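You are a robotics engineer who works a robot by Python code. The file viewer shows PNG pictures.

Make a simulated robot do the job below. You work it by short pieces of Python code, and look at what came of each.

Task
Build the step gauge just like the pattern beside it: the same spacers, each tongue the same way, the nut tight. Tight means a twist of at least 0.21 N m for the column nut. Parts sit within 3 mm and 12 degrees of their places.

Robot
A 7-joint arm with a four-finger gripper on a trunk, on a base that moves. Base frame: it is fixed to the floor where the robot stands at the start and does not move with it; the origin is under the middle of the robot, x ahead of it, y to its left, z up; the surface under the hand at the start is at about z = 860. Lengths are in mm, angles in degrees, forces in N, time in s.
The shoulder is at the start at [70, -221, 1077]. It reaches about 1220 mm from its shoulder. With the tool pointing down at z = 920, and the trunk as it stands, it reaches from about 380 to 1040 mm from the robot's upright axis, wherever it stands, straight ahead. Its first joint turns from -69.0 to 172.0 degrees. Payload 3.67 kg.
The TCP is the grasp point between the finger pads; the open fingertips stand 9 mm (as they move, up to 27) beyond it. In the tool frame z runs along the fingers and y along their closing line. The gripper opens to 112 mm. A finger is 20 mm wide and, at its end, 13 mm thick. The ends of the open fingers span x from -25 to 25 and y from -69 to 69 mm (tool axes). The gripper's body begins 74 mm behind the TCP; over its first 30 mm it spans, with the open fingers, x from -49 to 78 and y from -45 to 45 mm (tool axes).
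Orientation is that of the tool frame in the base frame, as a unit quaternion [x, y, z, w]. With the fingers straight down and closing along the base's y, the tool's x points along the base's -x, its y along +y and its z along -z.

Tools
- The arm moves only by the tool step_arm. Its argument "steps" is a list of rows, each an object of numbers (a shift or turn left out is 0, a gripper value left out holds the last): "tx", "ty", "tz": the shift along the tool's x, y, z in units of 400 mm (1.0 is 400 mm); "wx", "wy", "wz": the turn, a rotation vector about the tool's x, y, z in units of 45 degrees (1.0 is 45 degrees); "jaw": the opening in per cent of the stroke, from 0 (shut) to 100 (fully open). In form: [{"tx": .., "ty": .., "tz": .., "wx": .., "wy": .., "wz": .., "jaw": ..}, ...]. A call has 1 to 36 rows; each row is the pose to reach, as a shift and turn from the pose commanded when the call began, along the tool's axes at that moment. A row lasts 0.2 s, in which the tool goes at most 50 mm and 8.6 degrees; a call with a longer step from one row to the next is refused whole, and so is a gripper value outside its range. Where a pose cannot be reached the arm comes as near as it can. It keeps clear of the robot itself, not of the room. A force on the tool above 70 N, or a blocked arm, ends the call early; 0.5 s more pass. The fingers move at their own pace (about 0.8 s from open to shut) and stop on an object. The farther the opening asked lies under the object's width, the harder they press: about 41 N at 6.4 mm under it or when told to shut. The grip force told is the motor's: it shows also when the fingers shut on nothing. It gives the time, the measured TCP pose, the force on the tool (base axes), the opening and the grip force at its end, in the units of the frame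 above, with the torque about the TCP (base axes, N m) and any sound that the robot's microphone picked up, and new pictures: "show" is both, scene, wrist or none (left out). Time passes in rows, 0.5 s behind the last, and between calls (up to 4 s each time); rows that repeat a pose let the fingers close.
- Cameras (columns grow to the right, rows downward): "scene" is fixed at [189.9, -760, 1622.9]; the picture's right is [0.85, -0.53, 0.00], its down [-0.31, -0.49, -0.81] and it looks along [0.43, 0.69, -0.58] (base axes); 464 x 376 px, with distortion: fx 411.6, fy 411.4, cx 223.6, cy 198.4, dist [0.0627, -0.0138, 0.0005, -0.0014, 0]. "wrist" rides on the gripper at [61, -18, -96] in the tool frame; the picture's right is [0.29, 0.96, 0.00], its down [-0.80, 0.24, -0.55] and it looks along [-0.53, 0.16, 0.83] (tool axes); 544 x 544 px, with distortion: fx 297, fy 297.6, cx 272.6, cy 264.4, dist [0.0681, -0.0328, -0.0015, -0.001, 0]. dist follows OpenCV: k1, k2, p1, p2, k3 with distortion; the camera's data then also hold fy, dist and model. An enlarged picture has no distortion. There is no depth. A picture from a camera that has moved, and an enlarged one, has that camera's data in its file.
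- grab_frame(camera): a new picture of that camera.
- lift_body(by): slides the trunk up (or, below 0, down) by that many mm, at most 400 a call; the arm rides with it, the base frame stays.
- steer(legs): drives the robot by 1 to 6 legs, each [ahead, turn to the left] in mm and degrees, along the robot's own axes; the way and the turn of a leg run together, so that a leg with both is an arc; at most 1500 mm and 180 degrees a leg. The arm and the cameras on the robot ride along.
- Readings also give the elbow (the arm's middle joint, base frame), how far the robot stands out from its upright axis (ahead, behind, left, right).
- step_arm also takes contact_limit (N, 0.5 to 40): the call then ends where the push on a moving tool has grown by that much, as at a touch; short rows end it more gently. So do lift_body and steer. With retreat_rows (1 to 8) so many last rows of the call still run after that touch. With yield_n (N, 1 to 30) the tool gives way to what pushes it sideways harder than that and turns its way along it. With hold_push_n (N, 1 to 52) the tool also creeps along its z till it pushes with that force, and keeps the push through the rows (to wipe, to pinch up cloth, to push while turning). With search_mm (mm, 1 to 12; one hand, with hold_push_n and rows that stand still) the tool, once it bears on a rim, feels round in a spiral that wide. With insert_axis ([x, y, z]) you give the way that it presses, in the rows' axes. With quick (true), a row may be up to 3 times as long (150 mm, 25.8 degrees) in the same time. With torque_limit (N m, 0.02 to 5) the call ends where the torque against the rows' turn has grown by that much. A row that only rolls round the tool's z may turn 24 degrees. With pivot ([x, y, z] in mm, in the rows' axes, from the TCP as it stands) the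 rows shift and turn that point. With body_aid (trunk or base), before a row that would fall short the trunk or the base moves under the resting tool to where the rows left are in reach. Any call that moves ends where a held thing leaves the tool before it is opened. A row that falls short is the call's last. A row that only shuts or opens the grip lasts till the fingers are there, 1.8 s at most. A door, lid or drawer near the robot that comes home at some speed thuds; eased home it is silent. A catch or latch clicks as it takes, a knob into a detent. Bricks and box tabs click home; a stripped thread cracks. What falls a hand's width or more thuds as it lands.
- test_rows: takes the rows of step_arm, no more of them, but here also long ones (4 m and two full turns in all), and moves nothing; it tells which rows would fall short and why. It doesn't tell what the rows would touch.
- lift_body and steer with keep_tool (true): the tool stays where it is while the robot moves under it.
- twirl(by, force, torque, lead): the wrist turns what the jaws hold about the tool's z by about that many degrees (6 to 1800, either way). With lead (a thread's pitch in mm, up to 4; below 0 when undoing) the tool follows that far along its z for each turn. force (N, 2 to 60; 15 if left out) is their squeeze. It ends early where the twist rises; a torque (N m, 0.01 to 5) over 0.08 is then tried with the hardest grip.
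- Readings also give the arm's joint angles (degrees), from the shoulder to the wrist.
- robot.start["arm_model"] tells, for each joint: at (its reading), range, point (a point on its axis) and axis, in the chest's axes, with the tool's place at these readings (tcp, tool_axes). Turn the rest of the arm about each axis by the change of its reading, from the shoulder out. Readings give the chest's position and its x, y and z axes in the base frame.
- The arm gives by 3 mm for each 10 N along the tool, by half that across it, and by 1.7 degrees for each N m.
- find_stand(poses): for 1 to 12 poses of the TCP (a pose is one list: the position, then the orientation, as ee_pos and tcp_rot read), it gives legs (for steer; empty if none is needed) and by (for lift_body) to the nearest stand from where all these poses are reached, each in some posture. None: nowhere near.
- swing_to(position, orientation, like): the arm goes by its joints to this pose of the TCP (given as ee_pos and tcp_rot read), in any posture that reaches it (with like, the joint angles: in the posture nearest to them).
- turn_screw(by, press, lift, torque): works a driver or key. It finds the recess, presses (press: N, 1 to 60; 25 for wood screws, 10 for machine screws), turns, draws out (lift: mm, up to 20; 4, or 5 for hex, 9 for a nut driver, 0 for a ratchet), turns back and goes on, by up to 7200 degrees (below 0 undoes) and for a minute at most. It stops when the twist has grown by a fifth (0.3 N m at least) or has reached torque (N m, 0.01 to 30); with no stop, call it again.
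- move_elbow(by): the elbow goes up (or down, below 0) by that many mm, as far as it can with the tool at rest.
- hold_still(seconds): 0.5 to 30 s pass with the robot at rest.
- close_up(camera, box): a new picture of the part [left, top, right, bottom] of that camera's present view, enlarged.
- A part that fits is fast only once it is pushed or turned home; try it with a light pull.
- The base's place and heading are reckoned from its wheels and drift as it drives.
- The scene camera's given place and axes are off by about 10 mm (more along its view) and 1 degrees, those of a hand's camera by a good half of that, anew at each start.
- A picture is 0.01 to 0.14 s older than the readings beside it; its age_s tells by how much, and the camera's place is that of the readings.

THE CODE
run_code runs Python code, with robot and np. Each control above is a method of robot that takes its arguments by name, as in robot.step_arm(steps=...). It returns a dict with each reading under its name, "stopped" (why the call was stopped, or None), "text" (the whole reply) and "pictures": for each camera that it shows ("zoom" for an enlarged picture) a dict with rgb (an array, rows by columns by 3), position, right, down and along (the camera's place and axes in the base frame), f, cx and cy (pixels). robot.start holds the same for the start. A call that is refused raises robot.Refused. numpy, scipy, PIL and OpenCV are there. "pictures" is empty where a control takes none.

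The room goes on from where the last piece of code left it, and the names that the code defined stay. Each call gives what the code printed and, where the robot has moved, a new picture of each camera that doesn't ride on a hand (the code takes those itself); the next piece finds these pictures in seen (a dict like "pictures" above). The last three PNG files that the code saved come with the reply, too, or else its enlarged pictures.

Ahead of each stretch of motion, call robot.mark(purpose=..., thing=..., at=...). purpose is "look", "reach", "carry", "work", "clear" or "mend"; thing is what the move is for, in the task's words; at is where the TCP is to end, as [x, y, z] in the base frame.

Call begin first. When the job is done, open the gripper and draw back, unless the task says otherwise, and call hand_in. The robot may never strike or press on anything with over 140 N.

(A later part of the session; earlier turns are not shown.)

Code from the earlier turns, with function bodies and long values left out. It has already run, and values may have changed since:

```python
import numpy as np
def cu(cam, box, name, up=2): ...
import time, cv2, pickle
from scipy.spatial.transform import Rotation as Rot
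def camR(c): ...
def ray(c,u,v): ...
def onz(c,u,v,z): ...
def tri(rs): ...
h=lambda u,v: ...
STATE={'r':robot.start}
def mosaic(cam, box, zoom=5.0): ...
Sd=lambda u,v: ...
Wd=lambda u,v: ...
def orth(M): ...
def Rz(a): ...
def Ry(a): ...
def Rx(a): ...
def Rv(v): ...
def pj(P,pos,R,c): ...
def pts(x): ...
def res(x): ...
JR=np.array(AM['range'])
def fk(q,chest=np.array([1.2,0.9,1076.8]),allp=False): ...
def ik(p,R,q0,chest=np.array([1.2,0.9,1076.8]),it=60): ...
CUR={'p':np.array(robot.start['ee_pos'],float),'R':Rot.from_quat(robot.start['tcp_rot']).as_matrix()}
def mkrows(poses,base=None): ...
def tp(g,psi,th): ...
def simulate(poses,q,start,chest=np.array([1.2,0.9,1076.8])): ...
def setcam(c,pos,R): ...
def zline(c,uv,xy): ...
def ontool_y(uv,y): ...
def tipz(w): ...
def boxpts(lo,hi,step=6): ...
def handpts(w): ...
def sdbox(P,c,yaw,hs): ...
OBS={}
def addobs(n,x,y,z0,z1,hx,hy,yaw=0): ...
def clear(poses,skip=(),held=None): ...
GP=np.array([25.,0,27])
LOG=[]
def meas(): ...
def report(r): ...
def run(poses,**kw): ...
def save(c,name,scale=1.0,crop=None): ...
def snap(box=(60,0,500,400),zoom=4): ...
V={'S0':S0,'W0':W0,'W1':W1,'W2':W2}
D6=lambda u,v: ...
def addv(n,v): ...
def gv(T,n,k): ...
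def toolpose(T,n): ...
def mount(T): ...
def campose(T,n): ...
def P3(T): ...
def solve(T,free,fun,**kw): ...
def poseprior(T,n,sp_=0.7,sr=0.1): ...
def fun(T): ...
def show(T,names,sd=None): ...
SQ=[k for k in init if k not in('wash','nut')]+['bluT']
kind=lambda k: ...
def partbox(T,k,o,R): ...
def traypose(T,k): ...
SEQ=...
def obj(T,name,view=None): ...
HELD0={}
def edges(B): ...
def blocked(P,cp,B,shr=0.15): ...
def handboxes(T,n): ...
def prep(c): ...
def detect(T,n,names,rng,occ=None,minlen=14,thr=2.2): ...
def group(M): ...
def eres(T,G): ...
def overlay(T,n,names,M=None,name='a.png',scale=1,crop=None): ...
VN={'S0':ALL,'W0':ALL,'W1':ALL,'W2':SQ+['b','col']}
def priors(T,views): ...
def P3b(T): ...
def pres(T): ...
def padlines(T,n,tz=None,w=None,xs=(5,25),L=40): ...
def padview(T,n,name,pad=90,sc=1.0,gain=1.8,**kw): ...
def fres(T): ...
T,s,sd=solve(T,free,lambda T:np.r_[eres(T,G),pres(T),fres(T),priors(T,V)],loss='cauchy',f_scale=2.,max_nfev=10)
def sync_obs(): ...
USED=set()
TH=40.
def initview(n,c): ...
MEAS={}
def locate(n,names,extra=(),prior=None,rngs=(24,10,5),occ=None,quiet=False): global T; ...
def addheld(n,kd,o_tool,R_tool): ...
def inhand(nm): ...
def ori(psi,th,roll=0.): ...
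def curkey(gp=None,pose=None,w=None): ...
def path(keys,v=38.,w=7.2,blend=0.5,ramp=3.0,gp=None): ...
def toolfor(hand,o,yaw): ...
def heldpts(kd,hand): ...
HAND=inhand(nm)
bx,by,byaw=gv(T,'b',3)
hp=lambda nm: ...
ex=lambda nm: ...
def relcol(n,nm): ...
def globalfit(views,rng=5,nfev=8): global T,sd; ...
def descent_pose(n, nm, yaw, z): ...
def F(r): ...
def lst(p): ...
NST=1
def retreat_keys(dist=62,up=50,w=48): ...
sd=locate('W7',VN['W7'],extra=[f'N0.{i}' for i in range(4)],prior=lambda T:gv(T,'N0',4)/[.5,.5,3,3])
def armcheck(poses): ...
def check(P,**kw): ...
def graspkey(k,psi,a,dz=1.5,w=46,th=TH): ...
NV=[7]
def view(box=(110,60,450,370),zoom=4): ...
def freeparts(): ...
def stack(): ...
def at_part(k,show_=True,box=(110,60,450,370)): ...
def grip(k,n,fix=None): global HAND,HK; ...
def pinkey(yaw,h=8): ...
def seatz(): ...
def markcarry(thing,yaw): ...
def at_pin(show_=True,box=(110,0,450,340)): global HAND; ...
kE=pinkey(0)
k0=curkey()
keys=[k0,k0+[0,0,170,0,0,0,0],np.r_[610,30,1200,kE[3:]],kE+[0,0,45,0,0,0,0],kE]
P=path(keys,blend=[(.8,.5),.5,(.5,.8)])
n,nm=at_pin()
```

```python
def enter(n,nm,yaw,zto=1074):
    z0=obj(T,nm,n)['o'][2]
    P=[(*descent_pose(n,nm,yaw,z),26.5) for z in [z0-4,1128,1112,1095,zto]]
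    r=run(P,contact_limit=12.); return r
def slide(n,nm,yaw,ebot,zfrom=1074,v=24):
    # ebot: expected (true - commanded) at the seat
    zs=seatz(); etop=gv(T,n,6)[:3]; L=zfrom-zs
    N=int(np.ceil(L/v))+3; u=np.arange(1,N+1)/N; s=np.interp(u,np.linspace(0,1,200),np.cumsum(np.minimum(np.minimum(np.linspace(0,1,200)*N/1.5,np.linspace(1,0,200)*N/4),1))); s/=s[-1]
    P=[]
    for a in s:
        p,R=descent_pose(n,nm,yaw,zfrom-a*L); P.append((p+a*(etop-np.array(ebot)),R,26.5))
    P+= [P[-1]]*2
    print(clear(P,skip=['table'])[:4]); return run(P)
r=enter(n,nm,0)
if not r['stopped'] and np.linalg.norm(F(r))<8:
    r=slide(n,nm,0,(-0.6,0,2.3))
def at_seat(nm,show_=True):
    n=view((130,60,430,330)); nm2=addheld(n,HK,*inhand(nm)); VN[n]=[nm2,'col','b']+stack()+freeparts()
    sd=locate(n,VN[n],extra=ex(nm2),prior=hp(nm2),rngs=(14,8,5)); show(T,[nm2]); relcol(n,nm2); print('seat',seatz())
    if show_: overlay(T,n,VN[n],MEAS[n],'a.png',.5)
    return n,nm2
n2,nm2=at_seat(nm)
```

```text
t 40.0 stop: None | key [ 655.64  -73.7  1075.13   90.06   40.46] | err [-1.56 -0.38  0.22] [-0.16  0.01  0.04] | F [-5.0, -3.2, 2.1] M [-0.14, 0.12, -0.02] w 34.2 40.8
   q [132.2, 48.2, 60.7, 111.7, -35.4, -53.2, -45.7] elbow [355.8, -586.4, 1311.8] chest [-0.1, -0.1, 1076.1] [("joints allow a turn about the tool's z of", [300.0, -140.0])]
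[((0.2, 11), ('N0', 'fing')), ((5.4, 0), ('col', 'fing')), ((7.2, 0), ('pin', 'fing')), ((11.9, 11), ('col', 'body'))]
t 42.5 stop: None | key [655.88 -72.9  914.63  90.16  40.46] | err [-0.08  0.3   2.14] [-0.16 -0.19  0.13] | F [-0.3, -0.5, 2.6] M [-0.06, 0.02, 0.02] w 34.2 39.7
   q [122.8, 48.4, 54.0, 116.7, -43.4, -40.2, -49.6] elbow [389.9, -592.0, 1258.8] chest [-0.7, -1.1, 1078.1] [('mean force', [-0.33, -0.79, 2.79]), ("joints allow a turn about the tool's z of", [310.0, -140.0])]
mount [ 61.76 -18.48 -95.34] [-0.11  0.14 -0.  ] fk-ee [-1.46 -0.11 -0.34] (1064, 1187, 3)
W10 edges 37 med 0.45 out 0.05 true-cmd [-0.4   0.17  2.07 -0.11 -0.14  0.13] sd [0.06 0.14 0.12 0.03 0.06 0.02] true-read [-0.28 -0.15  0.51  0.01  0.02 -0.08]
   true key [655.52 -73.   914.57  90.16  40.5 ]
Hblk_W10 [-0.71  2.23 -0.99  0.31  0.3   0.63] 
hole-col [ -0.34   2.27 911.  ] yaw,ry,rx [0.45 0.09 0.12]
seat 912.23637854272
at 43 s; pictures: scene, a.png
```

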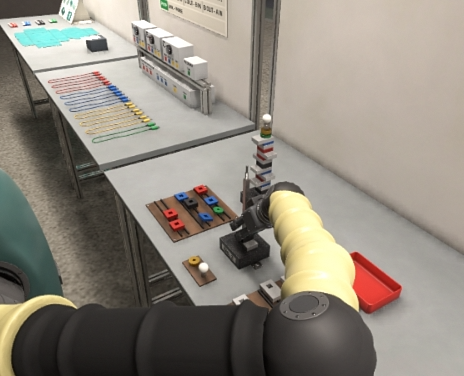

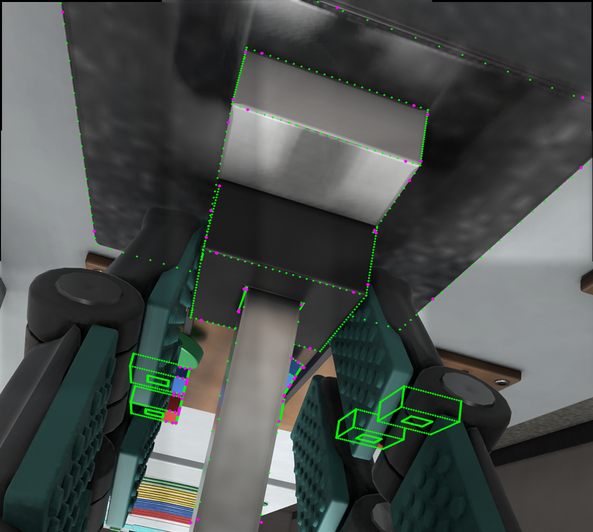

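```python
def hd(psi): return np.array([np.cos(np.radians(psi)),np.sin(np.radians(psi)),0.])
def K(p,psi,th,w,roll=0.): return np.r_[p,psi,th,w,roll]
def off(k,v=(0,0,0),back=0.,**kw):
    k=np.array(k,float).copy(); k[:3]+=np.array(v)-back*hd(k[3])
    for a,i in(('psi',3),('th',4),('w',5)):
        if a in kw: k[i]=kw[a]
    return k
def reachkeys(k0,kG,thm=22):
    a=round(k0[3]/90)*90; b=round(kG[3]/90)*90; w=kG[5]; pre=off(kG,(0,0,55),back=12); tong=kG[1]<-100; z=max(k0[2],990); mid=[]
    if tong:
        if a==90: mid=[K([(k0[0]+kG[0])/2,(k0[1]+pre[1])/2-10,(k0[2]+pre[2])/2+20],90,TH,w)]
        elif a==0: mid=[K([560,-170,z+10],40,thm,w)]
        else: mid=[K([550,10,z+20],-45,thm,w),K([540,-150,z+20],30,thm,w)]
    else:
        if a==90 and b==90: mid=[K([535,-140,z+10],90,TH,w),K([535,(kG[1]-140)/2+30,(z+1000)/2],90,TH,w)]
        elif a==90: mid=[K([535,-150,z+20],60,thm,w),K([535,20,z+10],20,thm+5,w)]
        elif a==0: mid=[K([565,40,(z+980)/2],(a+b)/2,TH,w)]
        else: mid=[K([(k0[0]+kG[0])/2,(k0[1]+pre[1])/2,(k0[2]+pre[2])/2+25],(a+b)/2,TH if a==b else 30,w)]
    return [k0]+mid+[pre,kG],[.5]*len(mid)+[(.5,.6)]
def carrykeys(k0,kE,thm=30):
    a=round(k0[3]/90)*90; b=round(kE[3]/90)*90; w=k0[5]; tong=k0[1]<-100; top=off(kE,(0,0,42)); up=off(k0,(0,0,130))
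    if a==b:
        m=off(kE,(0,0,50)); m[:2]=kE[:2]+0.45*(k0[:2]-kE[:2]); 
        if not tong and a==90: m[0]-=10; m[2]+=5
        mid=[m]
    elif abs(a-b)==90:
        m=off(kE,(0,0,50),psi=a+(b-a)*.7,th=(thm+TH)/2); m[:2]=kE[:2]+0.4*(k0[:2]-kE[:2]); mid=[m]; up[3]+=(b-a)*.1
    else:
        m1=K([(k0[0]+620)/2,(k0[1]-150)/2,1150],45,thm,w); m2=K([630,-115,1200],-40,thm,w); mid=[m1,m2]; up[3]-=8
    return [k0,up]+mid+[top,kE],[(.75,.5)]+[.5]*len(mid)+[(.5,.8)]
PLAN=[('t11',90,180),('bluA',-90,0),('t22',90,-90),('redC',0,0),('t21',90,0),('bluT',0,0),('t02',90,-90),('blkB',0,0),('t01',90,180),('redB',-90,0),('t20',90,0),('redA',90,0),('t00',90,180),('bluB',-90,0),('t10',90,-90)]
def simall():
    global NST,USED
    sN,sU=NST,set(USED); NST=2
    q=np.array(STATE['r']['joint angles'],float); ch=np.array(STATE['r']['chest position'])
    def go(P,lab,held=None):
        nonlocal q
        j6=999;mg=999;em=0;dq=0;dm=1e9
        for p,R,_ in P:
            qn,e=ik(p,R,q,ch); dq=max(dq,np.abs(qn-q).max()); q=qn; em=max(em,e); j6=min(j6,abs(q[5])); mg=min(mg,np.minimum(q-JR[:,0],JR[:,1]-q).min())
            PP=fk(q,ch,True)[2]; seg=np.linspace(PP[3],PP[5],20); dm=min(dm,min(sdbox(seg,*OBS[o]).min() for o in('pin','col','pattern'))-60)
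        c=clear(P[1:-2:2],skip=['table'],held=held) if lab[0]!='d' else [(None,)]
        print(lab,len(P),'j6 %.0f mg %.0f dq %.0f e %.2f fa %.0f'%(j6,mg,dq,em,dm),np.round(q).astype(int),c[0])
    k=off(curkey(w=46),(0,0,50),back=62)
    for part,psi,rot in PLAN:
        sync_obs(); a=12 if part[0]=='t' else 5; kG=graspkey(part,psi,a,th=TH-(21 if part=='bluT' else 0))
        ks,bl=reachkeys(k,kG); go(path(ks,blend=bl),'reach '+part); USED.add(part); sync_obs()
        pp=psi+(-180 if rot==180 else rot); kE=K(np.array([bx,by,1144])-a*hd(pp),pp,TH,34); kG[5]=34
        ks,bl=carrykeys(kG,kE); go(path(ks,blend=bl),'carry')
        kS=off(kE,(0,0,seatz()+2-1144)); go(path([kE,kS]),'down'); NST+=1; k=off(kS,(0,0,50),back=62,w=46)
    NST,USED=sN,sU; sync_obs()
bx,by,byaw=gv(T,'b',3); t0=time.time(); simall(); print(time.time()-t0)
```

```text
reach t11 10 j6 49 mg 28 dq 9 e 0.00 fa 153 [126  74  48 116 -48 -58 -65] ((13.5, 3), ('t11', 'fing'))
carry 31 j6 59 mg 6 dq 11 e 0.00 fa 167 [157  -2  34  97 -43 -90 136] ((26.5, 0), ('t21', 'fing'))
down 9 j6 73 mg 14 dq 3 e 0.00 fa 72 [144  -8  30 105 -47 -73 149] (None,)
reach bluA 12 j6 80 mg 1 dq 7 e 0.00 fa 77 [124 -22  52  79 -50 -94 166] ((17.1, 4), ('bluA', 'fing'))
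carry 17 j6 95 mg 1 dq 3 e 0.00 fa 167 [ 145   11   51   98  -57 -104  148] ((26.9, 0), ('redC', 'fing'))
down 9 j6 90 mg 12 dq 2 e 0.00 fa 45 [134   8  46 106 -63 -90 160] (None,)
reach t22 30 j6 61 mg 9 dq 14 e 0.00 fa 82 [112  73  64 102 -47 -67 -72] ((15.1, 13), ('t22', 'fing'))
carry 18 j6 63 mg 20 dq 12 e 0.00 fa 202 [147  37  62 124 -88 -68  84] ((35.0, 7), ('pin', 'fing'))
down 9 j6 63 mg 11 dq 4 e 0.00 fa 90 [ 135   33   53  133 -112  -63  104] (None,)
reach redC 14 j6 64 mg 5 dq 8 e 0.00 fa 116 [ 123   -3   60  106 -106  -64  115] ((13.9, 5), ('redC', 'fing'))
carry 17 j6 64 mg 20 dq 4 e 0.00 fa 119 [142  38  66 123 -90 -71  83] ((29.3, 0), ('bluB', 'fing'))
down 8 j6 66 mg 12 dq 4 e 0.00 fa 86 [ 131   36   58  132 -111  -66  100] (None,)
reach t21 18 j6 59 mg 6 dq 13 e 0.00 fa 159 [112  69  64 107 -48 -62 -67] ((14.1, 7), ('t21', 'fing'))
carry 16 j6 62 mg 36 dq 3 e 0.00 fa 202 [128  50  73 108 -39 -62 -39] ((36.7, 6), ('pin', 'fing'))
down 8 j6 50 mg 28 dq 3 e 0.00 fa 96 [119  52  66 116 -49 -50 -42] (None,)
reach bluT 19 j6 45 mg 10 dq 12 e 0.00 fa 91 [135   6  48 115 -78 -45  92] ((31.5, 0), ('col', 'fing'))
carry 15 j6 45 mg 11 dq 4 e 0.00 fa 93 [158  29  47 123 -82 -54  82] ((29.8, 0), ('wash', 'fing'))
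down 8 j6 48 mg 12 dq 5 e 0.00 fa 93 [ 149   25   41  131 -105  -48  104] (None,)
reach t02 17 j6 46 mg 8 dq 14 e 0.00 fa 170 [143  87  36 120 -53 -68 -65] ((28.2, 0), ('col', 'fing'))
carry 18 j6 51 mg 7 dq 12 e 0.00 fa 202 [161  27  44 124 -80 -51  82] ((35.4, 7), ('pin', 'fing'))
down 7 j6 45 mg 9 dq 6 e 0.00 fa 103 [ 153   22   38  132 -103  -45  105] (None,)
reach blkB 12 j6 46 mg 7 dq 9 e 0.00 fa 180 [ 141  -11   49  117 -100  -49  130] ((11.5, 4), ('blkB', 'fing'))
carry 16 j6 49 mg 12 dq 5 e 0.00 fa 198 [158  30  49 123 -83 -56  82] ((34.5, 6), ('pin', 'fing'))
down 7 j6 50 mg 13 dq 5 e 0.00 fa 102 [ 150   26   43  131 -102  -50  101] (None,)
reach t01 18 j6 49 mg 9 dq 12 e 0.00 fa 181 [135  82  42 125 -53 -60 -60] ((14.1, 7), ('t01', 'fing'))
carry 31 j6 61 mg 6 dq 10 e 0.00 fa 167 [156  -2  34  97 -43 -90 136] ((39.8, 0), ('t00', 'fing'))
down 7 j6 80 mg 14 dq 2 e 0.00 fa 87 [150  -4  32 103 -45 -80 144] (None,)
reach redB 12 j6 82 mg 2 dq 7 e 0.00 fa 116 [137 -21  48  97 -41 -82 167] ((13.5, 4), ('redB', 'fing'))
carry 17 j6 82 mg 2 dq 3 e 0.00 fa 167 [150   6  43  98 -52 -98 143] ((39.9, 0), ('redA', 'fing'))
down 6 j6 89 mg 18 dq 2 e 0.00 fa 92 [145   5  41 103 -54 -89 150] (None,)
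reach t20 30 j6 57 mg 14 dq 13 e 0.00 fa 127 [108  65  68 110 -51 -57 -59] ((14.7, 13), ('t10', 'fing'))
carry 15 j6 58 mg 34 dq 3 e 0.00 fa 202 [125  50  77 108 -42 -64 -37] ((16.8, 0), ('t10', 'fing'))
down 6 j6 57 mg 31 dq 2 e 0.00 fa 130 [120  52  73 113 -47 -57 -39] (None,)
reach redA 15 j6 24 mg 16 dq 8 e 0.00 fa 53 [119  31  59 128 -73 -24  -7] ((31.3, 0), ('pin', 'fing'))
carry 16 j6 25 mg 16 dq 4 e 0.00 fa 53 [123  50  79 108 -43 -64 -36] ((34.2, 6), ('pin', 'fing'))
down 6 j6 58 mg 31 dq 2 e 0.00 fa 133 [119  52  76 113 -48 -58 -37] (None,)
reach t00 11 j6 57 mg 16 dq 8 e 0.00 fa 212 [111  78  68 128 -58 -57 -50] ((40.5, 0), ('pin', 'fing'))
carry 31 j6 57 mg 8 dq 10 e 0.00 fa 167 [ 144   12   53   97  -58 -105  149] ((37.1, 0), ('t10', 'fing'))
down 5 j6 100 mg 10 dq 2 e 0.00 fa 113 [ 140   11   51  101  -60 -100  154] (None,)
reach bluB 12 j6 96 mg 8 dq 8 e 0.00 fa 113 [121 -15  51  79 -57 -96 162] ((18.0, 4), ('bluB', 'fing'))
carry 16 j6 96 mg 6 dq 4 e 0.00 fa 114 [ 144   12   52   98  -58 -105  148] ((35.5, 6), ('pin', 'fing'))
down 5 j6 100 mg 11 dq 1 e 0.00 fa 121 [ 141   11   51  101  -59 -100  152] (None,)
reach t10 30 j6 59 mg 10 dq 12 e 0.00 fa 163 [102  70  77 118 -57 -59 -53] ((15.3, 13), ('t10', 'fing'))
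carry 18 j6 59 mg 20 dq 11 e 0.00 fa 202 [137  40  73 124 -92 -77  84] ((36.0, 7), ('pin', 'fing'))
down 5 j6 75 mg 17 dq 2 e 0.00 fa 160 [134  40  71 127 -98 -75  88] (None,)
13.895404577255249
at 43 s; pictures: none, as the robot has not moved
```

```python
def release(thing,dz=0.,look=True,show_=True):
    global NST
    NST+=1; sync_obs()
    k0,k1=retreat_keys(w=46); k0[2]+=dz
    P=[(CUR['p']+[0,0,dz],CUR['R'],46)]+path([k0,k1],v=32,ramp=1.5)
    robot.mark(purpose='clear',thing=thing,at=lst(P[-1][0])); r=run(P); assert not r['stopped']
    if look:
        n=view((130,40,430,330)); k='N%d'%(NST-1); addv(k,np.zeros(4)); VN[n]=stack()+['col','b']+freeparts()
        sd=locate(n,VN[n],extra=[f'{k}.{i}' for i in range(4)],prior=lambda T:gv(T,k,4)/[.4,.4,3,3],rngs=(20,10,5)); show(T,[k],sd)
        if show_: save(V[n],'b.png',.45)
def reach(part,psi,thing,dz=1.5,w=46,a=None,th=TH,bias=(0,0,0),show_=True):
    a=(12 if part[0]=='t' else 6) if a is None else a
    kG=off(graspkey(part,psi,a,dz=dz,w=w,th=th),-np.array(bias,float)); ks,bl=reachkeys(curkey(),kG); P=path(ks,blend=bl); check(P)
    assert clear(P,skip=['table'])[0][0][0]>2.5
    robot.mark(purpose='reach',thing=thing,at=lst(P[-1][0])); r=run(P); assert not r['stopped']
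    return at_part(part,show_)
release('black spacer')
n=reach('t11',90,'second tongue',dz=2,bias=(-1,0,1))
```

```text
t 44.3 stop: None | key [ 655.06 -135.09  961.13   90.08   40.64] | err [-0.91 -0.   -1.36] [ 0.02 -0.17  0.06] | F [0.2, -0.6, -0.2] M [0.01, 0.02, 0.01] w 46.1 0.0
   q [126.5, 55.1, 55.3, 115.7, -41.5, -49.1, -52.2] elbow [339.8, -629.2, 1251.5] chest [-0.3, -1.3, 1077.8] [("joints allow a turn about the tool's z of", [310.0, -130.0])]
mount [ 59.76 -18.81 -95.93] [-0.01  0.17 -0.05] fk-ee [-1.12  0.53  1.72] (1140, 1187, 3)
W11 edges 63 med 0.45 out 0.06 true-cmd [-0.63  0.84 -0.   -0.04 -0.04  0.13] sd [0.14 0.14 0.15 0.03 0.08 0.02] true-read [ 0.16  0.27  1.11 -0.06  0.13 -0.02]
   true key [ 655.25 -134.29  962.49   90.15   40.57]
N1 [0.27 0.02 0.17 0.24] +-[0.09 0.32 0.23 0.24]
10 rows [((5.1, 9), ('t11', 'fing')), ((7.8, 9), ('table', 'fing')), ((15.4, 9), ('t21', 'fing')), ((17.4, 8), ('t01', 'fing')), ((24.3, 9), ('t02', 'fing'))]
arm: forearm clear (146, 't02', 9) min|j6| 50 limit margin 28 err 0.000 q [126.  74.  49. 116. -48. -58. -65.] elbow [ 221. -715. 1158.]
every row is in reach
t 47.1 stop: None | key [ 616.82 -310.78  872.55   90.08   40.02] | err [ 0.13 -0.65 -1.07] [ 0.02 -0.03  0.18] | F [-0.6, 0.3, 0.1] M [0.01, -0.01, 0.0] w 46.1 0.0
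   q [126.8, 73.8, 47.6, 116.0, -47.6, -58.4, -65.8] elbow [222.6, -712.4, 1160.7] chest [-0.4, -1.4, 1077.6] [("joints allow a turn about the tool's z of", [340.0, -110.0])]
mount [ 61.49 -18.37 -96.93] [-0.18  0.09 -0.03] fk-ee [-0.85 -0.27  0.4 ] (1222, 1342, 3)
W12 edges 40 med 0.51 out 0.00 true-cmd [ 0.66 -0.2  -0.2   0.06 -0.06  0.26] sd [0.05 0.06 0.04 0.04 0.04 0.04] true-read [ 0.6   0.83  0.7  -0.03 -0.05  0.02]
   true key [ 617.37 -310.3   873.41   90.15   40.06]
t11 moved [0.05 0.   0.   0.   0.   0.01]
pad corner in the part frame [  1.65 -12.16   0.81] rel. angles [90.26 40.01 -0.01]
at 47 s; pictures: scene, b.png, a.png
```

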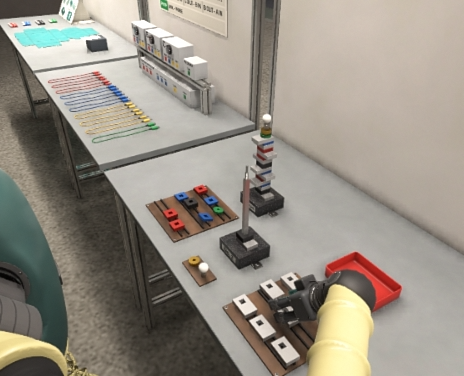

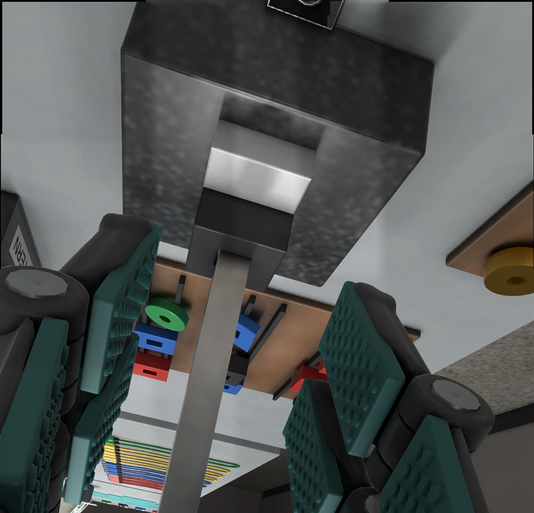

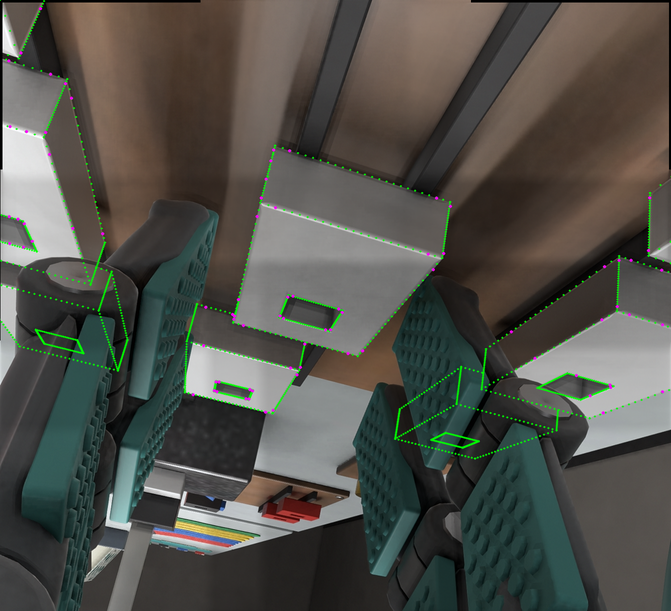

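```python
def carry(thing,yaw,bias=(0,0,0),show_=True):
    k0=curkey(); kE=off(pinkey(yaw),-np.array(bias,float))
    if abs(kE[3]-k0[3])>200: kE[3]-=360*np.sign(kE[3]-k0[3])
    ks,bl=carrykeys(k0,kE); P=path(ks,blend=bl); hp_=heldpts(HK,HAND); check(P,held=hp_)
    assert clear(P,skip=['table'],held=hp_)[0][0][0]>3
    markcarry(thing,yaw); r=run(P); assert not r['stopped'] and r['grip_width']>32
    return at_pin(show_)
grip('t11',n); print(pinkey(180))
n,nm=carry('second tongue',180)
```

```text
t 48.2 stop: None | key [ 615.99 -310.12  873.44   90.18   40.13] | err [-0.67 -0.05 -0.17] [0.13 0.02 0.29] | F [0.0, 0.1, 1.2] M [0.01, 0.01, 0.01] w 34.1 40.6
   q [126.9, 73.8, 47.6, 116.0, -47.6, -58.4, -65.7] elbow [221.8, -714.7, 1158.7] chest [-0.4, -1.5, 1077.6] [('mean force', [-0.12, -0.31, 0.17]), ("joints allow a turn about the tool's z of", [340.0, -110.0])]
[ 655.56  -56.52 1142.9   -90.06   40.01   26.5    -0.  ]
31 rows [((7.0, 30), ('pin', 'held')), ((12.9, 0), ('table', 'held')), ((13.9, 0), ('table', 'fing')), ((14.7, 30), ('pin', 'fing')), ((22.3, 0), ('t10', 'held'))]
arm: forearm clear (151, 't02', 0) min|j6| 58 limit margin 6 err 0.000 q [157.  -3.  33.  97. -42. -89. 135.] elbow [ 301. -178. 1543.]
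every row is in reach
t 55.0 stop: None | key [ 655.9   -55.4  1143.45  -90.     39.84] | err [0.34 1.01 0.55] [ 0.17 -0.    0.06] | F [-0.1, 0.3, -1.2] M [0.0, 0.0, -0.03] w 34.1 39.9
   q [152.1, 4.0, 41.4, 97.5, -49.2, -95.6, 141.5] elbow [338.6, -235.6, 1524.5] chest [0.2, -0.2, 1077.0] [("joints allow a turn about the tool's z of", [40.0, -320.0])]
mount [ 60.14 -18.5  -97.59] [-0.09  0.17 -0.01] fk-ee [-1.02  0.96  1.31] (1330, 1344, 3)
W13 edges 85 med 0.32 out 0.04 true-cmd [ 0.56  1.3   0.95  0.13 -0.06  0.24] sd [0.08 0.22 0.27 0.04 0.02 0.02] true-read [ 0.18  0.2  -0.39 -0.01 -0.03  0.09]
   true key [ 656.16  -55.14 1143.85  -89.82   39.88]
Ht_W13 [ 0.55 -1.06  0.61 -0.92 -0.92 -0.45] +-[0.12 0.29 0.15 0.22 0.37 0.16]
hole-col [   0.09    2.44 1143.63] yaw,ry,rx [179.74  -0.87  -1.05]
at 55 s; pictures: scene, a.png
```

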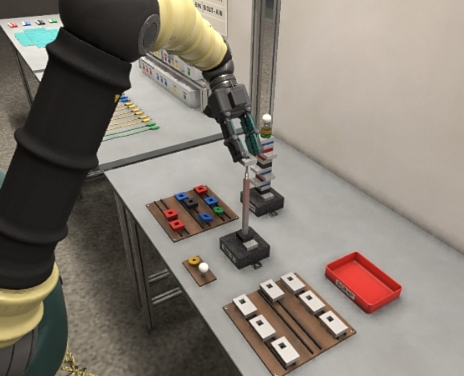

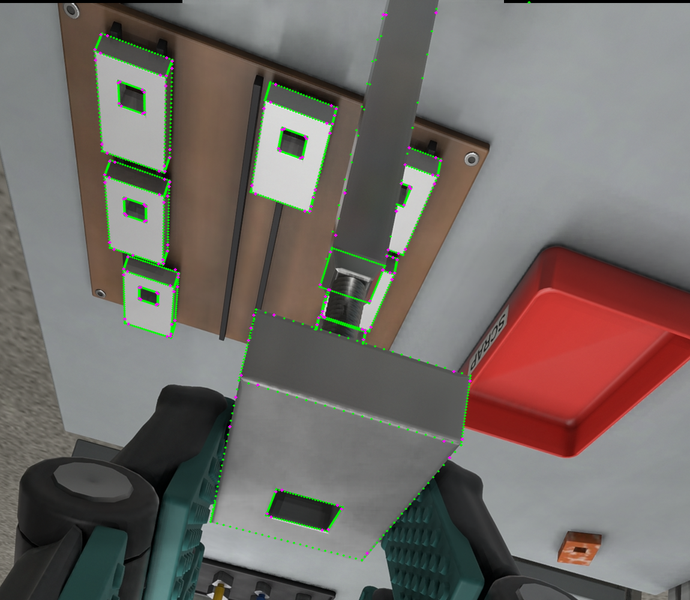

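```python
FIXED={'hw':17.,'tl':37.,'th.t':12.,'th.red':12.,'th.blu':8.,'th.blk':16.,'hc':6.}
Tsave=dict(T)
def globalfit(views,rng=5,nfev=5,fixed=()):
    global T,sd
    M=sum([detect(T,n,VN[n],rng) for n in views],[]); G=group(M)
    free=[k for k in T if k!='ztt' and k not in fixed and not(k[0]=='W' and k.split('.')[0] not in views) and not(k[0]=='H' and k.split('.')[0].split('_')[1] not in views)]
    HN=[h_ for h_ in HELD0 if h_.split('_')[1] in views]; NN=[k[:-2] for k in T if k[0]=='N' and k.endswith('.0')]
    T,s,sd=solve(T,free,lambda T:np.r_[eres(T,G),pres(T),fres(T),priors(T,views),np.concatenate([hp(h_)(T) for h_ in HN]),np.concatenate([gv(T,k,4)/[.3,.3,.2,2] for k in NN])],loss='cauchy',f_scale=2.,max_nfev=nfev)
    e=eres(T,G); print(len(M),np.median(np.abs(e)),(np.abs(e)>3).mean(),s.cost)
views=['S0','W0','W1','W2','W3','W5','W7','W8','W9','W11','W12','W13']
t0=time.time(); globalfit(views); print(time.time()-t0)
show(T,['M','zt','zr','hb','ab','hw','hh','tl','hc','zc','th','zpin','b','p',nm],sd); relcol(n,nm)
T.update(FIXED); globalfit(views,fixed=FIXED)
show(T,['M','zt','zr','hb','ab','hw','hh','tl','hc','zc','th','zpin','b','p','fz','fd',nm]+views[1:],sd); relcol(n,nm)
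```

```text
1485 0.39624950323590213 0.034006734006734006 1026.2042006197637
62.73758029937744
M [ 5.24  5.09 -5.41  0.18  0.17  0.05] +-[0.25 0.2  0.42 0.04 0.07 0.04]
zt [860.4] +-[0.46]
zr [872.22] +-[0.44]
hb [39.02] +-[0.13]
ab [49.31] +-[0.06]
hw [16.92] +-[0.02]
hh [6.38] +-[0.01]
tl [36.99] +-[0.05]
hc [5.99] +-[0.02]
zc [1096.07] +-[0.43]
th [12.17 11.98  7.97 16.1 ] +-[0.03 0.05 0.05 0.06]
zpin [1133.82] +-[0.73]
b [655.42 -68.72  -0.07] +-[0.24 0.32 0.09]
p [825.55  91.46   0.1 ] +-[0.39 0.42 0.08]
Ht_W13 [ 0.56 -1.04  0.57 -0.9  -0.96 -0.45] +-[0.13 0.4  0.34 0.21 0.32 0.17]
hole-col [   0.07    2.37 1143.56] yaw,ry,rx [179.74  -0.92  -1.05]
1490 0.4499674956675984 0.04798657718120805 1320.8573743014967
M [ 5.31  5.1  -5.22  0.13  0.15  0.05] +-[0.25 0.22 0.39 0.04 0.08 0.05]
zt [861.04] +-[0.46]
zr [872.73] +-[0.43]
hb [39.52] +-[0.17]
ab [49.19] +-[0.04]
hw [17.] +-[0]
hh [6.37] +-[0.01]
tl [37.] +-[0]
hc [6.] +-[0]
zc [1095.58] +-[0.45]
th [12. 12.  8. 16.] +-[0 0 0 0]
zpin [1132.84] +-[0.74]
b [655.48 -68.97  -0.11] +-[0.26 0.33 0.1 ]
p [825.52  91.2    0.06] +-[0.41 0.42 0.1 ]
fz [ 9.2  25.88] +-[0.46 0.66]
fd [0.47] +-[0.17]
Ht_W13 [ 0.58 -0.63  0.66 -0.45 -1.03 -0.56] +-[0.14 0.4  0.35 0.21 0.32 0.19]
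W0 [ 0.26 -0.41 -0.73  0.07 -0.12 -0.01] +-[0.45 0.37 0.34 0.06 0.05 0.04]
W1 [ 1.72 -2.93 -3.3   0.48  0.07  0.07] +-[0.31 0.31 0.33 0.05 0.04 0.04]
W2 [ 0.49  0.34 -1.14  0.01 -0.07  0.02] +-[0.38 0.3  0.29 0.04 0.04 0.04]
W3 [-1.05  0.18  0.79  0.31  0.18  0.14] +-[0.4  0.3  0.29 0.05 0.06 0.05]
W5 [-2.82 -0.08 -0.39 -0.28 -0.09  0.04] +-[0.28 0.35 0.34 0.06 0.04 0.04]
W7 [-0.75  0.23  1.05  0.11  0.01  0.26] +-[0.27 0.34 0.33 0.08 0.06 0.08]
W8 [ 0.34 -0.05  1.17 -0.13  0.09 -0.03] +-[0.61 0.36 0.3  0.08 0.08 0.06]
W9 [-2.17 -0.22  0.8   0.12  0.01  0.24] +-[0.28 0.3  0.3  0.04 0.04 0.04]
W11 [-0.85  0.91  0.56 -0.19 -0.09  0.08] +-[0.27 0.32 0.34 0.05 0.07 0.04]
W12 [ 0.55  0.13 -0.24  0.06 -0.05  0.25] +-[0.33 0.3  0.29 0.06 0.06 0.05]
W13 [ 0.4   1.4   1.05  0.18 -0.06  0.25] +-[0.29 0.58 0.39 0.06 0.05 0.04]
hole-col [  -0.03    2.44 1143.77] yaw,ry,rx [179.64  -0.97  -0.63]
at 55 s; pictures: none, as the robot has not moved
```

```python
T['th.t']=12.1
hp=lambda nm:(lambda T:gv(T,nm,6)/[.5,.7,.7,1.5,.6,.6])
def seatz():
    if NST and f'N{NST-1}.2' in T: return obj(T,f'N{NST-1}')['o'][2]*0.5+0.5*(T['zt']+T['hb']+sum(T['th.'+s[0]] for s in SEQ[:NST-1]))+T['th.'+SEQ[NST-1][0]]
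    return T['zt']+T['hb']+sum(T['th.'+s[0]] for s in SEQ[:NST])
locate(n,VN[n],extra=ex(nm),prior=hp(nm),rngs=(5,)); relcol(n,nm); print(seatz())
r=enter(n,nm,180)
```

```text
W13 edges 85 med 0.25 out 0.04 true-cmd [ 0.4   1.42  1.14  0.17 -0.06  0.25] sd [0.08 0.21 0.28 0.04 0.02 0.02] true-read [ 0.02  0.32 -0.21  0.03 -0.03  0.1 ]
   true key [ 655.99  -54.99 1144.04  -89.81   39.84]
hole-col [   0.08    2.34 1143.56] yaw,ry,rx [179.78  -0.77  -0.86]
928.9048835298765
t 57.8 stop: stopped in row 5: the force on the tool changed by as much as was asked; the commanded pose now lies on the row's line, as far along as the tool got | key [ 655.92  -58.86 1100.33  -89.93   40.71] | err [ 0.54 -0.12 27.16] [0.16 0.1  0.02] | F [0.1, 0.2, 1.0] M [-0.03, 0.02, 0.0] w 34.1 40.2
   q [150.5, 3.1, 40.0, 100.5, -50.6, -91.9, 144.7] elbow [351.1, -225.2, 1516.9] chest [0.1, -0.1, 1077.3] [("joints allow a turn about the tool's z of", [40.0, -330.0]), ('stopped in row 5', "the force on the tool changed by as much as was asked; the commanded pose now lies on the row's line, as far along as the tool got")]
t: 57.8
ee_pos: [655.5, -60.2, 1137.1]
tcp_rot: [0.664, 0.662, -0.242, 0.25]
ft_force: [0.1, 0.2, 1.0]
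moment: [-0.03, 0.02, 0.0]
grip_width: 34.1
gripper_force: 40.2
joint angles: [150.5, 3.1, 40.0, 100.5, -50.6, -91.9, 144.7]
elbow: [351.1, -225.2, 1516.9]
joints allow a turn about the tool's z of: [40.0, -330.0]
trunk travel left (down, up): [-526.0, 314.0]
robot x, y, heading: [-0.2, -0.3, -0.3]
stands out: [710.0, 280.0, 300.0, 310.0]
chest position: [0.1, -0.1, 1077.3]
chest axes: [[1.0, 0.0, -0.0002], [0.0, 1.0, 0.0001], [0.0002, -0.0001, 1.0]]
stopped in row 5: the force on the tool changed by as much as was asked; the commanded pose now lies on the row's line, as far along as the tool got
at 58 s; pictures: scene
```

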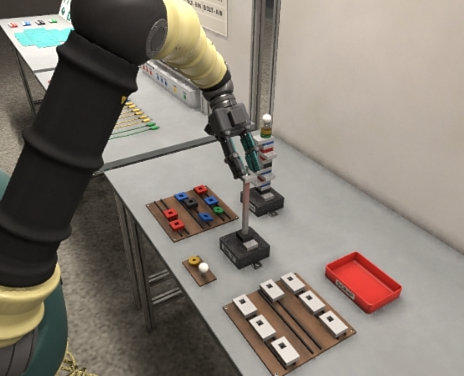

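```python
Pl=LOG[-1][0]; pm,_=meas(); CUR['p']=np.r_[Pl[-1][0][:2],pm[2]]; CUR['R']=Pl[-1][1]
nA=view((110,0,450,340)); nmA=addheld(nA,'t',*inhand(nm)); VN[nA]=[nmA,'col']+freeparts()
sd=locate(nA,VN[nA],extra=ex(nmA),prior=lambda T:gv(T,nmA,6)/[1,1,1,4,1,1]); show(T,[nmA],sd); relcol(nA,nmA)
overlay(T,nA,VN[nA],MEAS[nA],'a.png',1,(300,250,1100,1100))
z=cu('scene',[222,150,282,200],'b.png')
```

```text
mount [ 60.58 -18.28 -95.82] [-0.09  0.16 -0.02] fk-ee [-0.59 -0.38  0.86] (1330, 1344, 3)
W14 edges 73 med 0.26 out 0.03 true-cmd [ 0.59 -0.32 -0.14  0.14  0.05  0.16] sd [0.09 0.2  0.25 0.04 0.03 0.02] true-read [-0.09  0.11 -0.13  0.   -0.04  0.05]
   true key [ 656.01  -59.08 1100.19  -89.79   40.74]
Ht_W14 [-0.12  0.13 -0.03  0.09  0.21  0.09] +-[0.1  0.26 0.14 0.2  0.3  0.16]
hole-col [   0.22   -1.89 1099.86] yaw,ry,rx [179.88   0.1    0.13]
b.png {'f': 3132.7, 'cx': 15.9, 'cy': 368.1, 'rgb': (380, 464, 3)}
at 58 s; pictures: a.png, b.png
```

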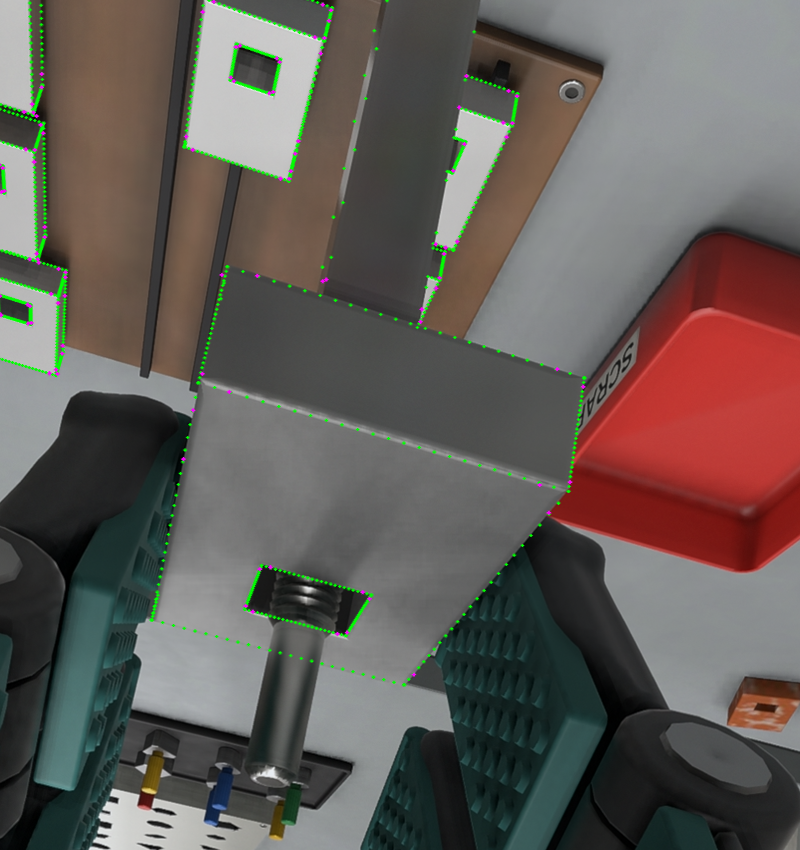

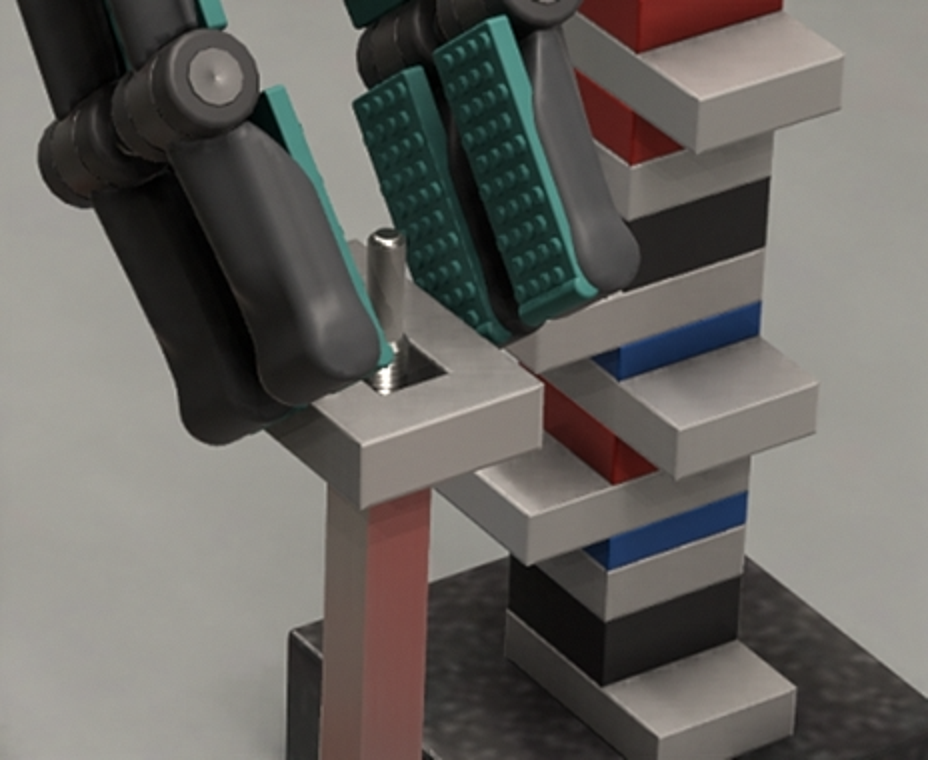

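```python
EDESC={90:np.array([-0.8,0.1,0.]),-90:np.array([0.6,-0.3,0.])}
EROT={}
def cmd_for(nm,yaw,z,e,n=None):
    bx,by,byaw=gv(T,'b',3); pd,Rd=toolfor(inhand(nm),(bx,by,z),byaw+yaw)
    Re=Rv(gv(T,n,6)[3:]*0.5) if n else np.eye(3)
    Rc=Re.T@Rd
    return pd-np.array(e),Rc
def enter(n,nm,yaw,e,zto=1074,lim=14.):
    z0=obj(T,nm,n)['o'][2]
    P=[(*cmd_for(nm,yaw,z,e,n),26.5) for z in [z0-3]+[z for z in(1128,1112,1095) if z<z0-6]+[zto]]
    r=run(P,contact_limit=lim)
    if r['stopped']:
        pm,_=meas(); CUR['p']=np.r_[P[-1][0][:2],pm[2]]; CUR['R']=P[-1][1]
    return r
def slide(n,nm,yaw,etop,ebot,zfrom=1074,v=24):
    zs=seatz(); L=zfrom-zs
    N=int(np.ceil(L/v))+3; u=np.arange(1,N+1)/N; s=np.interp(u,np.linspace(0,1,200),np.cumsum(np.minimum(np.minimum(np.linspace(0,1,200)*N/1.5,np.linspace(1,0,200)*N/4),1))); s/=s[-1]
    P=[(*cmd_for(nm,yaw,zfrom-a*L,np.array(etop)*(1-a)+np.array(ebot)*a,n),26.5) for a in s]
    P+=[P[-1]]*2
    print(clear(P,skip=['table'])[:4]); armcheck(P); return run(P)
r=enter(nA,nmA,180,(0.6,-0.5,0))
```

```text
t 58.9 stop: stopped in row 2: the force on the tool changed by as much as was asked; the commanded pose now lies on the row's line, as far along as the tool got | key [ 656.04  -59.28 1099.23  -89.94   40.89] | err [ 0.7  -2.41 24.87] [-0.22 -0.2  -0.09] | F [0.5, 0.2, -1.6] M [0.05, -0.02, 0.02] w 34.1 40.5
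   q [150.7, 2.7, 39.7, 100.6, -50.5, -91.6, 144.7] elbow [347.5, -224.7, 1516.7] chest [-0.0, -0.1, 1077.3] [("joints allow a turn about the tool's z of", [40.0, -330.0]), ('stopped in row 2', "the force on the tool changed by as much as was asked; the commanded pose now lies on the row's line, as far along as the tool got")]
t: 58.9
ee_pos: [655.5, -60.5, 1136.0]
tcp_rot: [0.664, 0.661, -0.242, 0.252]
ft_force: [0.5, 0.2, -1.6]
moment: [0.05, -0.02, 0.02]
grip_width: 34.1
gripper_force: 40.5
joint angles: [150.7, 2.7, 39.7, 100.6, -50.5, -91.6, 144.7]
elbow: [347.5, -224.7, 1516.7]
joints allow a turn about the tool's z of: [40.0, -330.0]
trunk travel left (down, up): [-525.0, 315.0]
robot x, y, heading: [-0.2, -0.3, -0.3]
stands out: [709.0, 280.0, 300.0, 307.0]
chest position: [-0.0, -0.1, 1077.3]
chest axes: [[1.0, 0.0002, -0.0001], [-0.0002, 1.0, 0.0002], [0.0001, -0.0002, 1.0]]
stopped in row 2: the force on the tool changed by as much as was asked; the commanded pose now lies on the row's line, as far along as the tool got
at 59 s; pictures: scene
```

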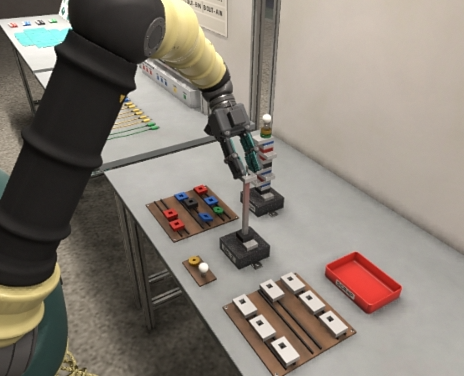

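```python
nB=view((110,0,450,340)); nmB=addheld(nB,'t',*inhand(nmA)); VN[nB]=[nmB,'col']+freeparts()
sd=locate(nB,VN[nB],extra=ex(nmB),prior=lambda T:gv(T,nmB,6)/[1,1,1,4,1,1]); show(T,[nmB],sd); relcol(nB,nmB)
print(CUR['p'],[p[0] for p in LOG[-1][0]],LOG[-2][0][-1][0])
overlay(T,nB,VN[nB],MEAS[nB],'a.png',1,(400,450,1000,1100))
```

```text
mount [ 61.57 -19.51 -96.96] [-0.04  0.25 -0.02] fk-ee [-0.94  0.49  1.13] (1330, 1344, 3)
W15 edges 73 med 0.30 out 0.04 true-cmd [ 0.38 -1.49  0.27 -0.27 -0.28  0.08] sd [0.09 0.21 0.27 0.05 0.03 0.02] true-read [ 0.1   0.46  0.22 -0.06 -0.04  0.05]
   true key [ 655.76  -58.39 1099.5   -89.77   40.95]
Ht_W15 [-0.01 -0.1   0.04 -0.06  0.14  0.02] +-[0.1  0.28 0.14 0.2  0.29 0.15]
hole-col [  -0.01   -1.11 1099.25] yaw,ry,rx [179.92   0.44   0.28]
[ 654.8   -58.09 1136.  ] [array([ 654.8 ,  -58.09, 1133.98]), array([ 654.8 ,  -58.09, 1111.13])] [ 654.96  -60.08 1109.94]
at 59 s; pictures: a.png
```

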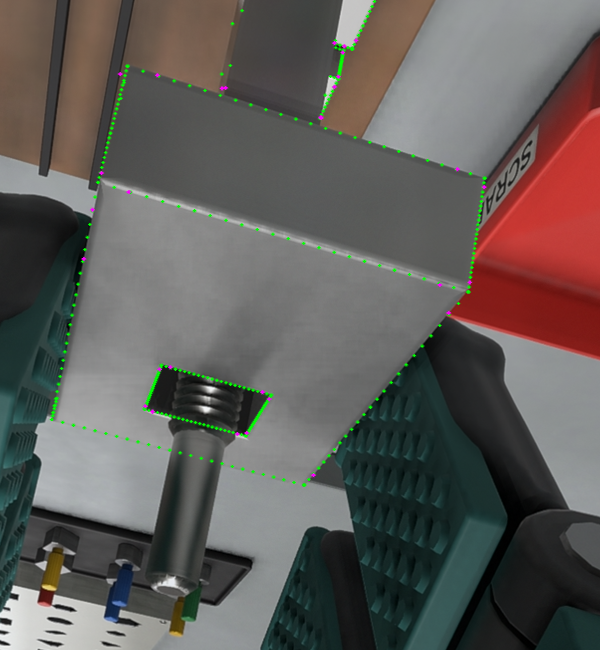

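```python
p,R=CUR['p'].copy(),CUR['R']
P=[(p+[0,1.2,0.8],R,26.5),(p+[0,1.2,0.8],R,26.5),(p+[0,1.2,-4],R,26.5),(p+[0,1.2,-25],R,26.5)]
r=run(P,contact_limit=14.)
```

```text
t 60.7 stop: None | key [ 655.57  -56.08 1074.63  -89.7    40.9 ] | err [ 0.4  -0.41  0.4 ] [-0.22  0.06  0.15] | F [3.0, -5.0, -0.1] M [-0.11, -0.07, 0.05] w 34.1 40.3
   q [149.1, 2.1, 39.5, 101.7, -50.9, -89.9, 146.4] elbow [358.4, -214.7, 1509.6] chest [0.7, -1.1, 1077.9] [("joints allow a turn about the tool's z of", [40.0, -330.0])]
at 61 s; pictures: scene
```

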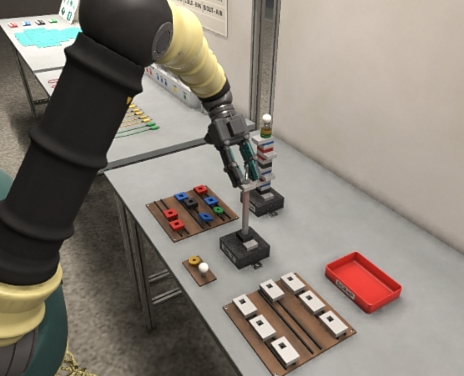

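```python
def slide(nm,yaw,drift=(0,0),ez=1.8,v=24):
    f=F(STATE['r']); fx=np.where(np.abs(f[:2])>1.2,f[:2]*0.15+0.15*np.sign(f[:2]),0)
    p0,R=CUR['p'].copy(),CUR['R']; ot,_=inhand(nm); z0=(p0+R@ot)[2]; L=z0-(seatz()-ez)
    N=int(np.ceil(L/v))+3; u=np.arange(1,N+1)/N; s=np.interp(u,np.linspace(0,1,200),np.cumsum(np.minimum(np.minimum(np.linspace(0,1,200)*N/1.5,np.linspace(1,0,200)*N/4),1))); s/=s[-1]
    P=[(p0+np.r_[fx+a*np.array(drift),-a*L],R,26.5) for a in s]; P+=[P[-1]]*2
    print('relief',fx,clear(P,skip=['table'])[:4]); armcheck(P); return run(P)
r=slide(nmB,180)
n2,nm2=at_seat(nmB)
```

```text
relief [ 0.6 -0.9] [((-0.9, 9), ('N1', 'fing')), ((6.7, 2), ('col', 'fing')), ((8.7, 1), ('pin', 'fing')), ((15.0, 9), ('N0', 'fing'))]
arm: forearm clear (63, 'pin', 11) min|j6| 79 limit margin 16 err 0.000 q [140.  -1.  36. 106. -55. -79. 156.] elbow [ 427. -187. 1457.]
t 63.9 stop: None | key [655.84 -57.51 927.93 -89.86  40.64] | err [ 0.2  -1.11  0.52] [ 0.04  0.26 -0.  ] | F [-0.1, 1.3, -1.2] M [0.03, 0.02, 0.0] w 34.1 40.7
   q [140.2, -1.3, 35.9, 105.9, -55.0, -79.2, 155.3] elbow [425.1, -187.6, 1457.7] chest [0.6, -0.6, 1077.4] [('mean force', [-0.4, 0.07, -1.49]), ("joints allow a turn about the tool's z of", [20.0, -340.0])]
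mount [ 60.67 -18.61 -96.9 ] [-0.07  0.23  0.02] fk-ee [-0.45  0.54  1.19] (1064, 1187, 3)
W16 edges 31 med 0.38 out 0.05 true-cmd [ 0.37 -0.45  2.09  0.19  0.19  0.08] sd [0.05 0.19 0.21 0.05 0.04 0.03] true-read [ 0.15  0.57  1.22  0.16 -0.02 -0.02]
   true key [656.05 -56.76 929.5  -89.77  40.49]
Ht_W16 [-0.03  0.22  0.03  0.49  0.28 -0.08] 
hole-col [  0.31   0.31 929.19] yaw,ry,rx [179.83   0.26   0.31]
seat 928.9048835298765
at 64 s; pictures: scene, a.png
```

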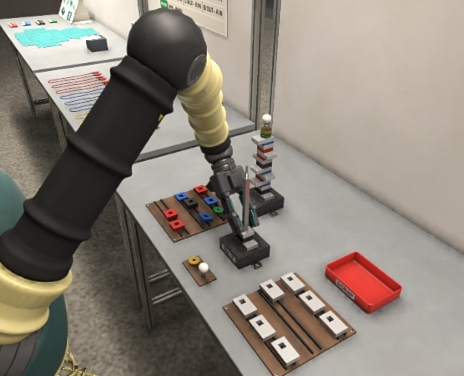

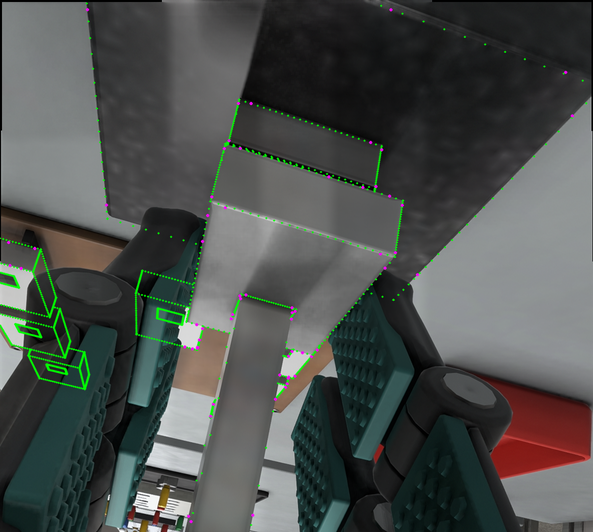

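```python
release('second tongue')
print(gv(T,'wash',3),gv(T,'bluB',6))
n=reach('bluB',0,'blue spacer',dz=1.2,w=42,a=5,bias=(-.3,0,.6))
```

```text
t 65.6 stop: None | key [653.32   6.61 977.53 -89.73  40.61] | err [-2.24  0.99  0.12] [0.06 0.14 0.13] | F [0.3, 0.5, 0.2] M [0.02, -0.01, -0.02] w 45.5 0.1
   q [141.9, -4.7, 40.4, 100.2, -50.2, -85.0, 153.4] elbow [412.3, -155.0, 1467.2] chest [1.2, -0.0, 1076.1] [("joints allow a turn about the tool's z of", [20.0, -340.0])]
mount [ 60.52 -16.9  -95.16] [ 0.01 -0.   -0.08] fk-ee [ 1.5   0.8  -0.55] (1140, 1187, 3)
W17 edges 57 med 0.55 out 0.04 true-cmd [-1.25  0.49  0.72  0.14  0.13  0.12] sd [0.08 0.14 0.18 0.03 0.04 0.02] true-read [ 0.24  0.05  0.87  0.08 -0.05 -0.01]
   true key [654.32   6.15 978.13 -89.73  40.54]
N2 [ 0.39 -0.46 -0.97 -0.18] +-[0.07 0.37 0.26 0.11]
[680.93 117.   880.13] [685.99 171.11  -0.05   0.09  -0.1   -0.14]
17 rows [((4.0, 16), ('bluB', 'fing')), ((6.6, 15), ('wash', 'fing')), ((7.2, 16), ('table', 'fing')), ((18.5, 16), ('redC', 'fing')), ((18.9, 16), ('blkB', 'fing'))]
arm: forearm clear (80, 'pattern', 0) min|j6| 49 limit margin 18 err 0.000 q [ 135.   -5.   48.  113. -104.  -49.  121.] elbow [ 453. -153. 1424.]
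every row is in reach
t 69.4 stop: None | key [678.83 170.13 873.25  -0.11  39.88] | err [-2.39 -1.02 -0.03] [0.04 0.12 0.03] | F [-0.3, 0.4, 0.5] M [0.0, -0.01, -0.01] w 41.5 0.0
   q [135.0, -4.5, 47.9, 113.3, -104.1, -49.3, 121.2] elbow [452.9, -154.0, 1424.7] chest [1.2, -0.0, 1076.1] [("joints allow a turn about the tool's z of", [100.0, -110.0])]
mount [ 60.62 -18.38 -95.36] [-0.08 -0.05 -0.02] fk-ee [ 1.74  0.5  -0.76] (1222, 1342, 3)
W18 edges 37 med 0.48 out 0.03 true-cmd [-0.34 -1.08  0.36 -0.07  0.11  0.22] sd [0.09 0.06 0.08 0.05 0.06 0.05] true-read [ 1.59 -0.06  0.58 -0.1   0.03  0.21]
   true key [680.88 169.99 873.63   0.08  39.89]
bluB moved [ 0.2  -0.04  0.    0.    0.    0.34]
pad corner in the part frame [-5.31 -1.07  0.97] rel. angles [-0.11 39.79 -0.16]
at 69 s; pictures: scene, b.png, a.png
```

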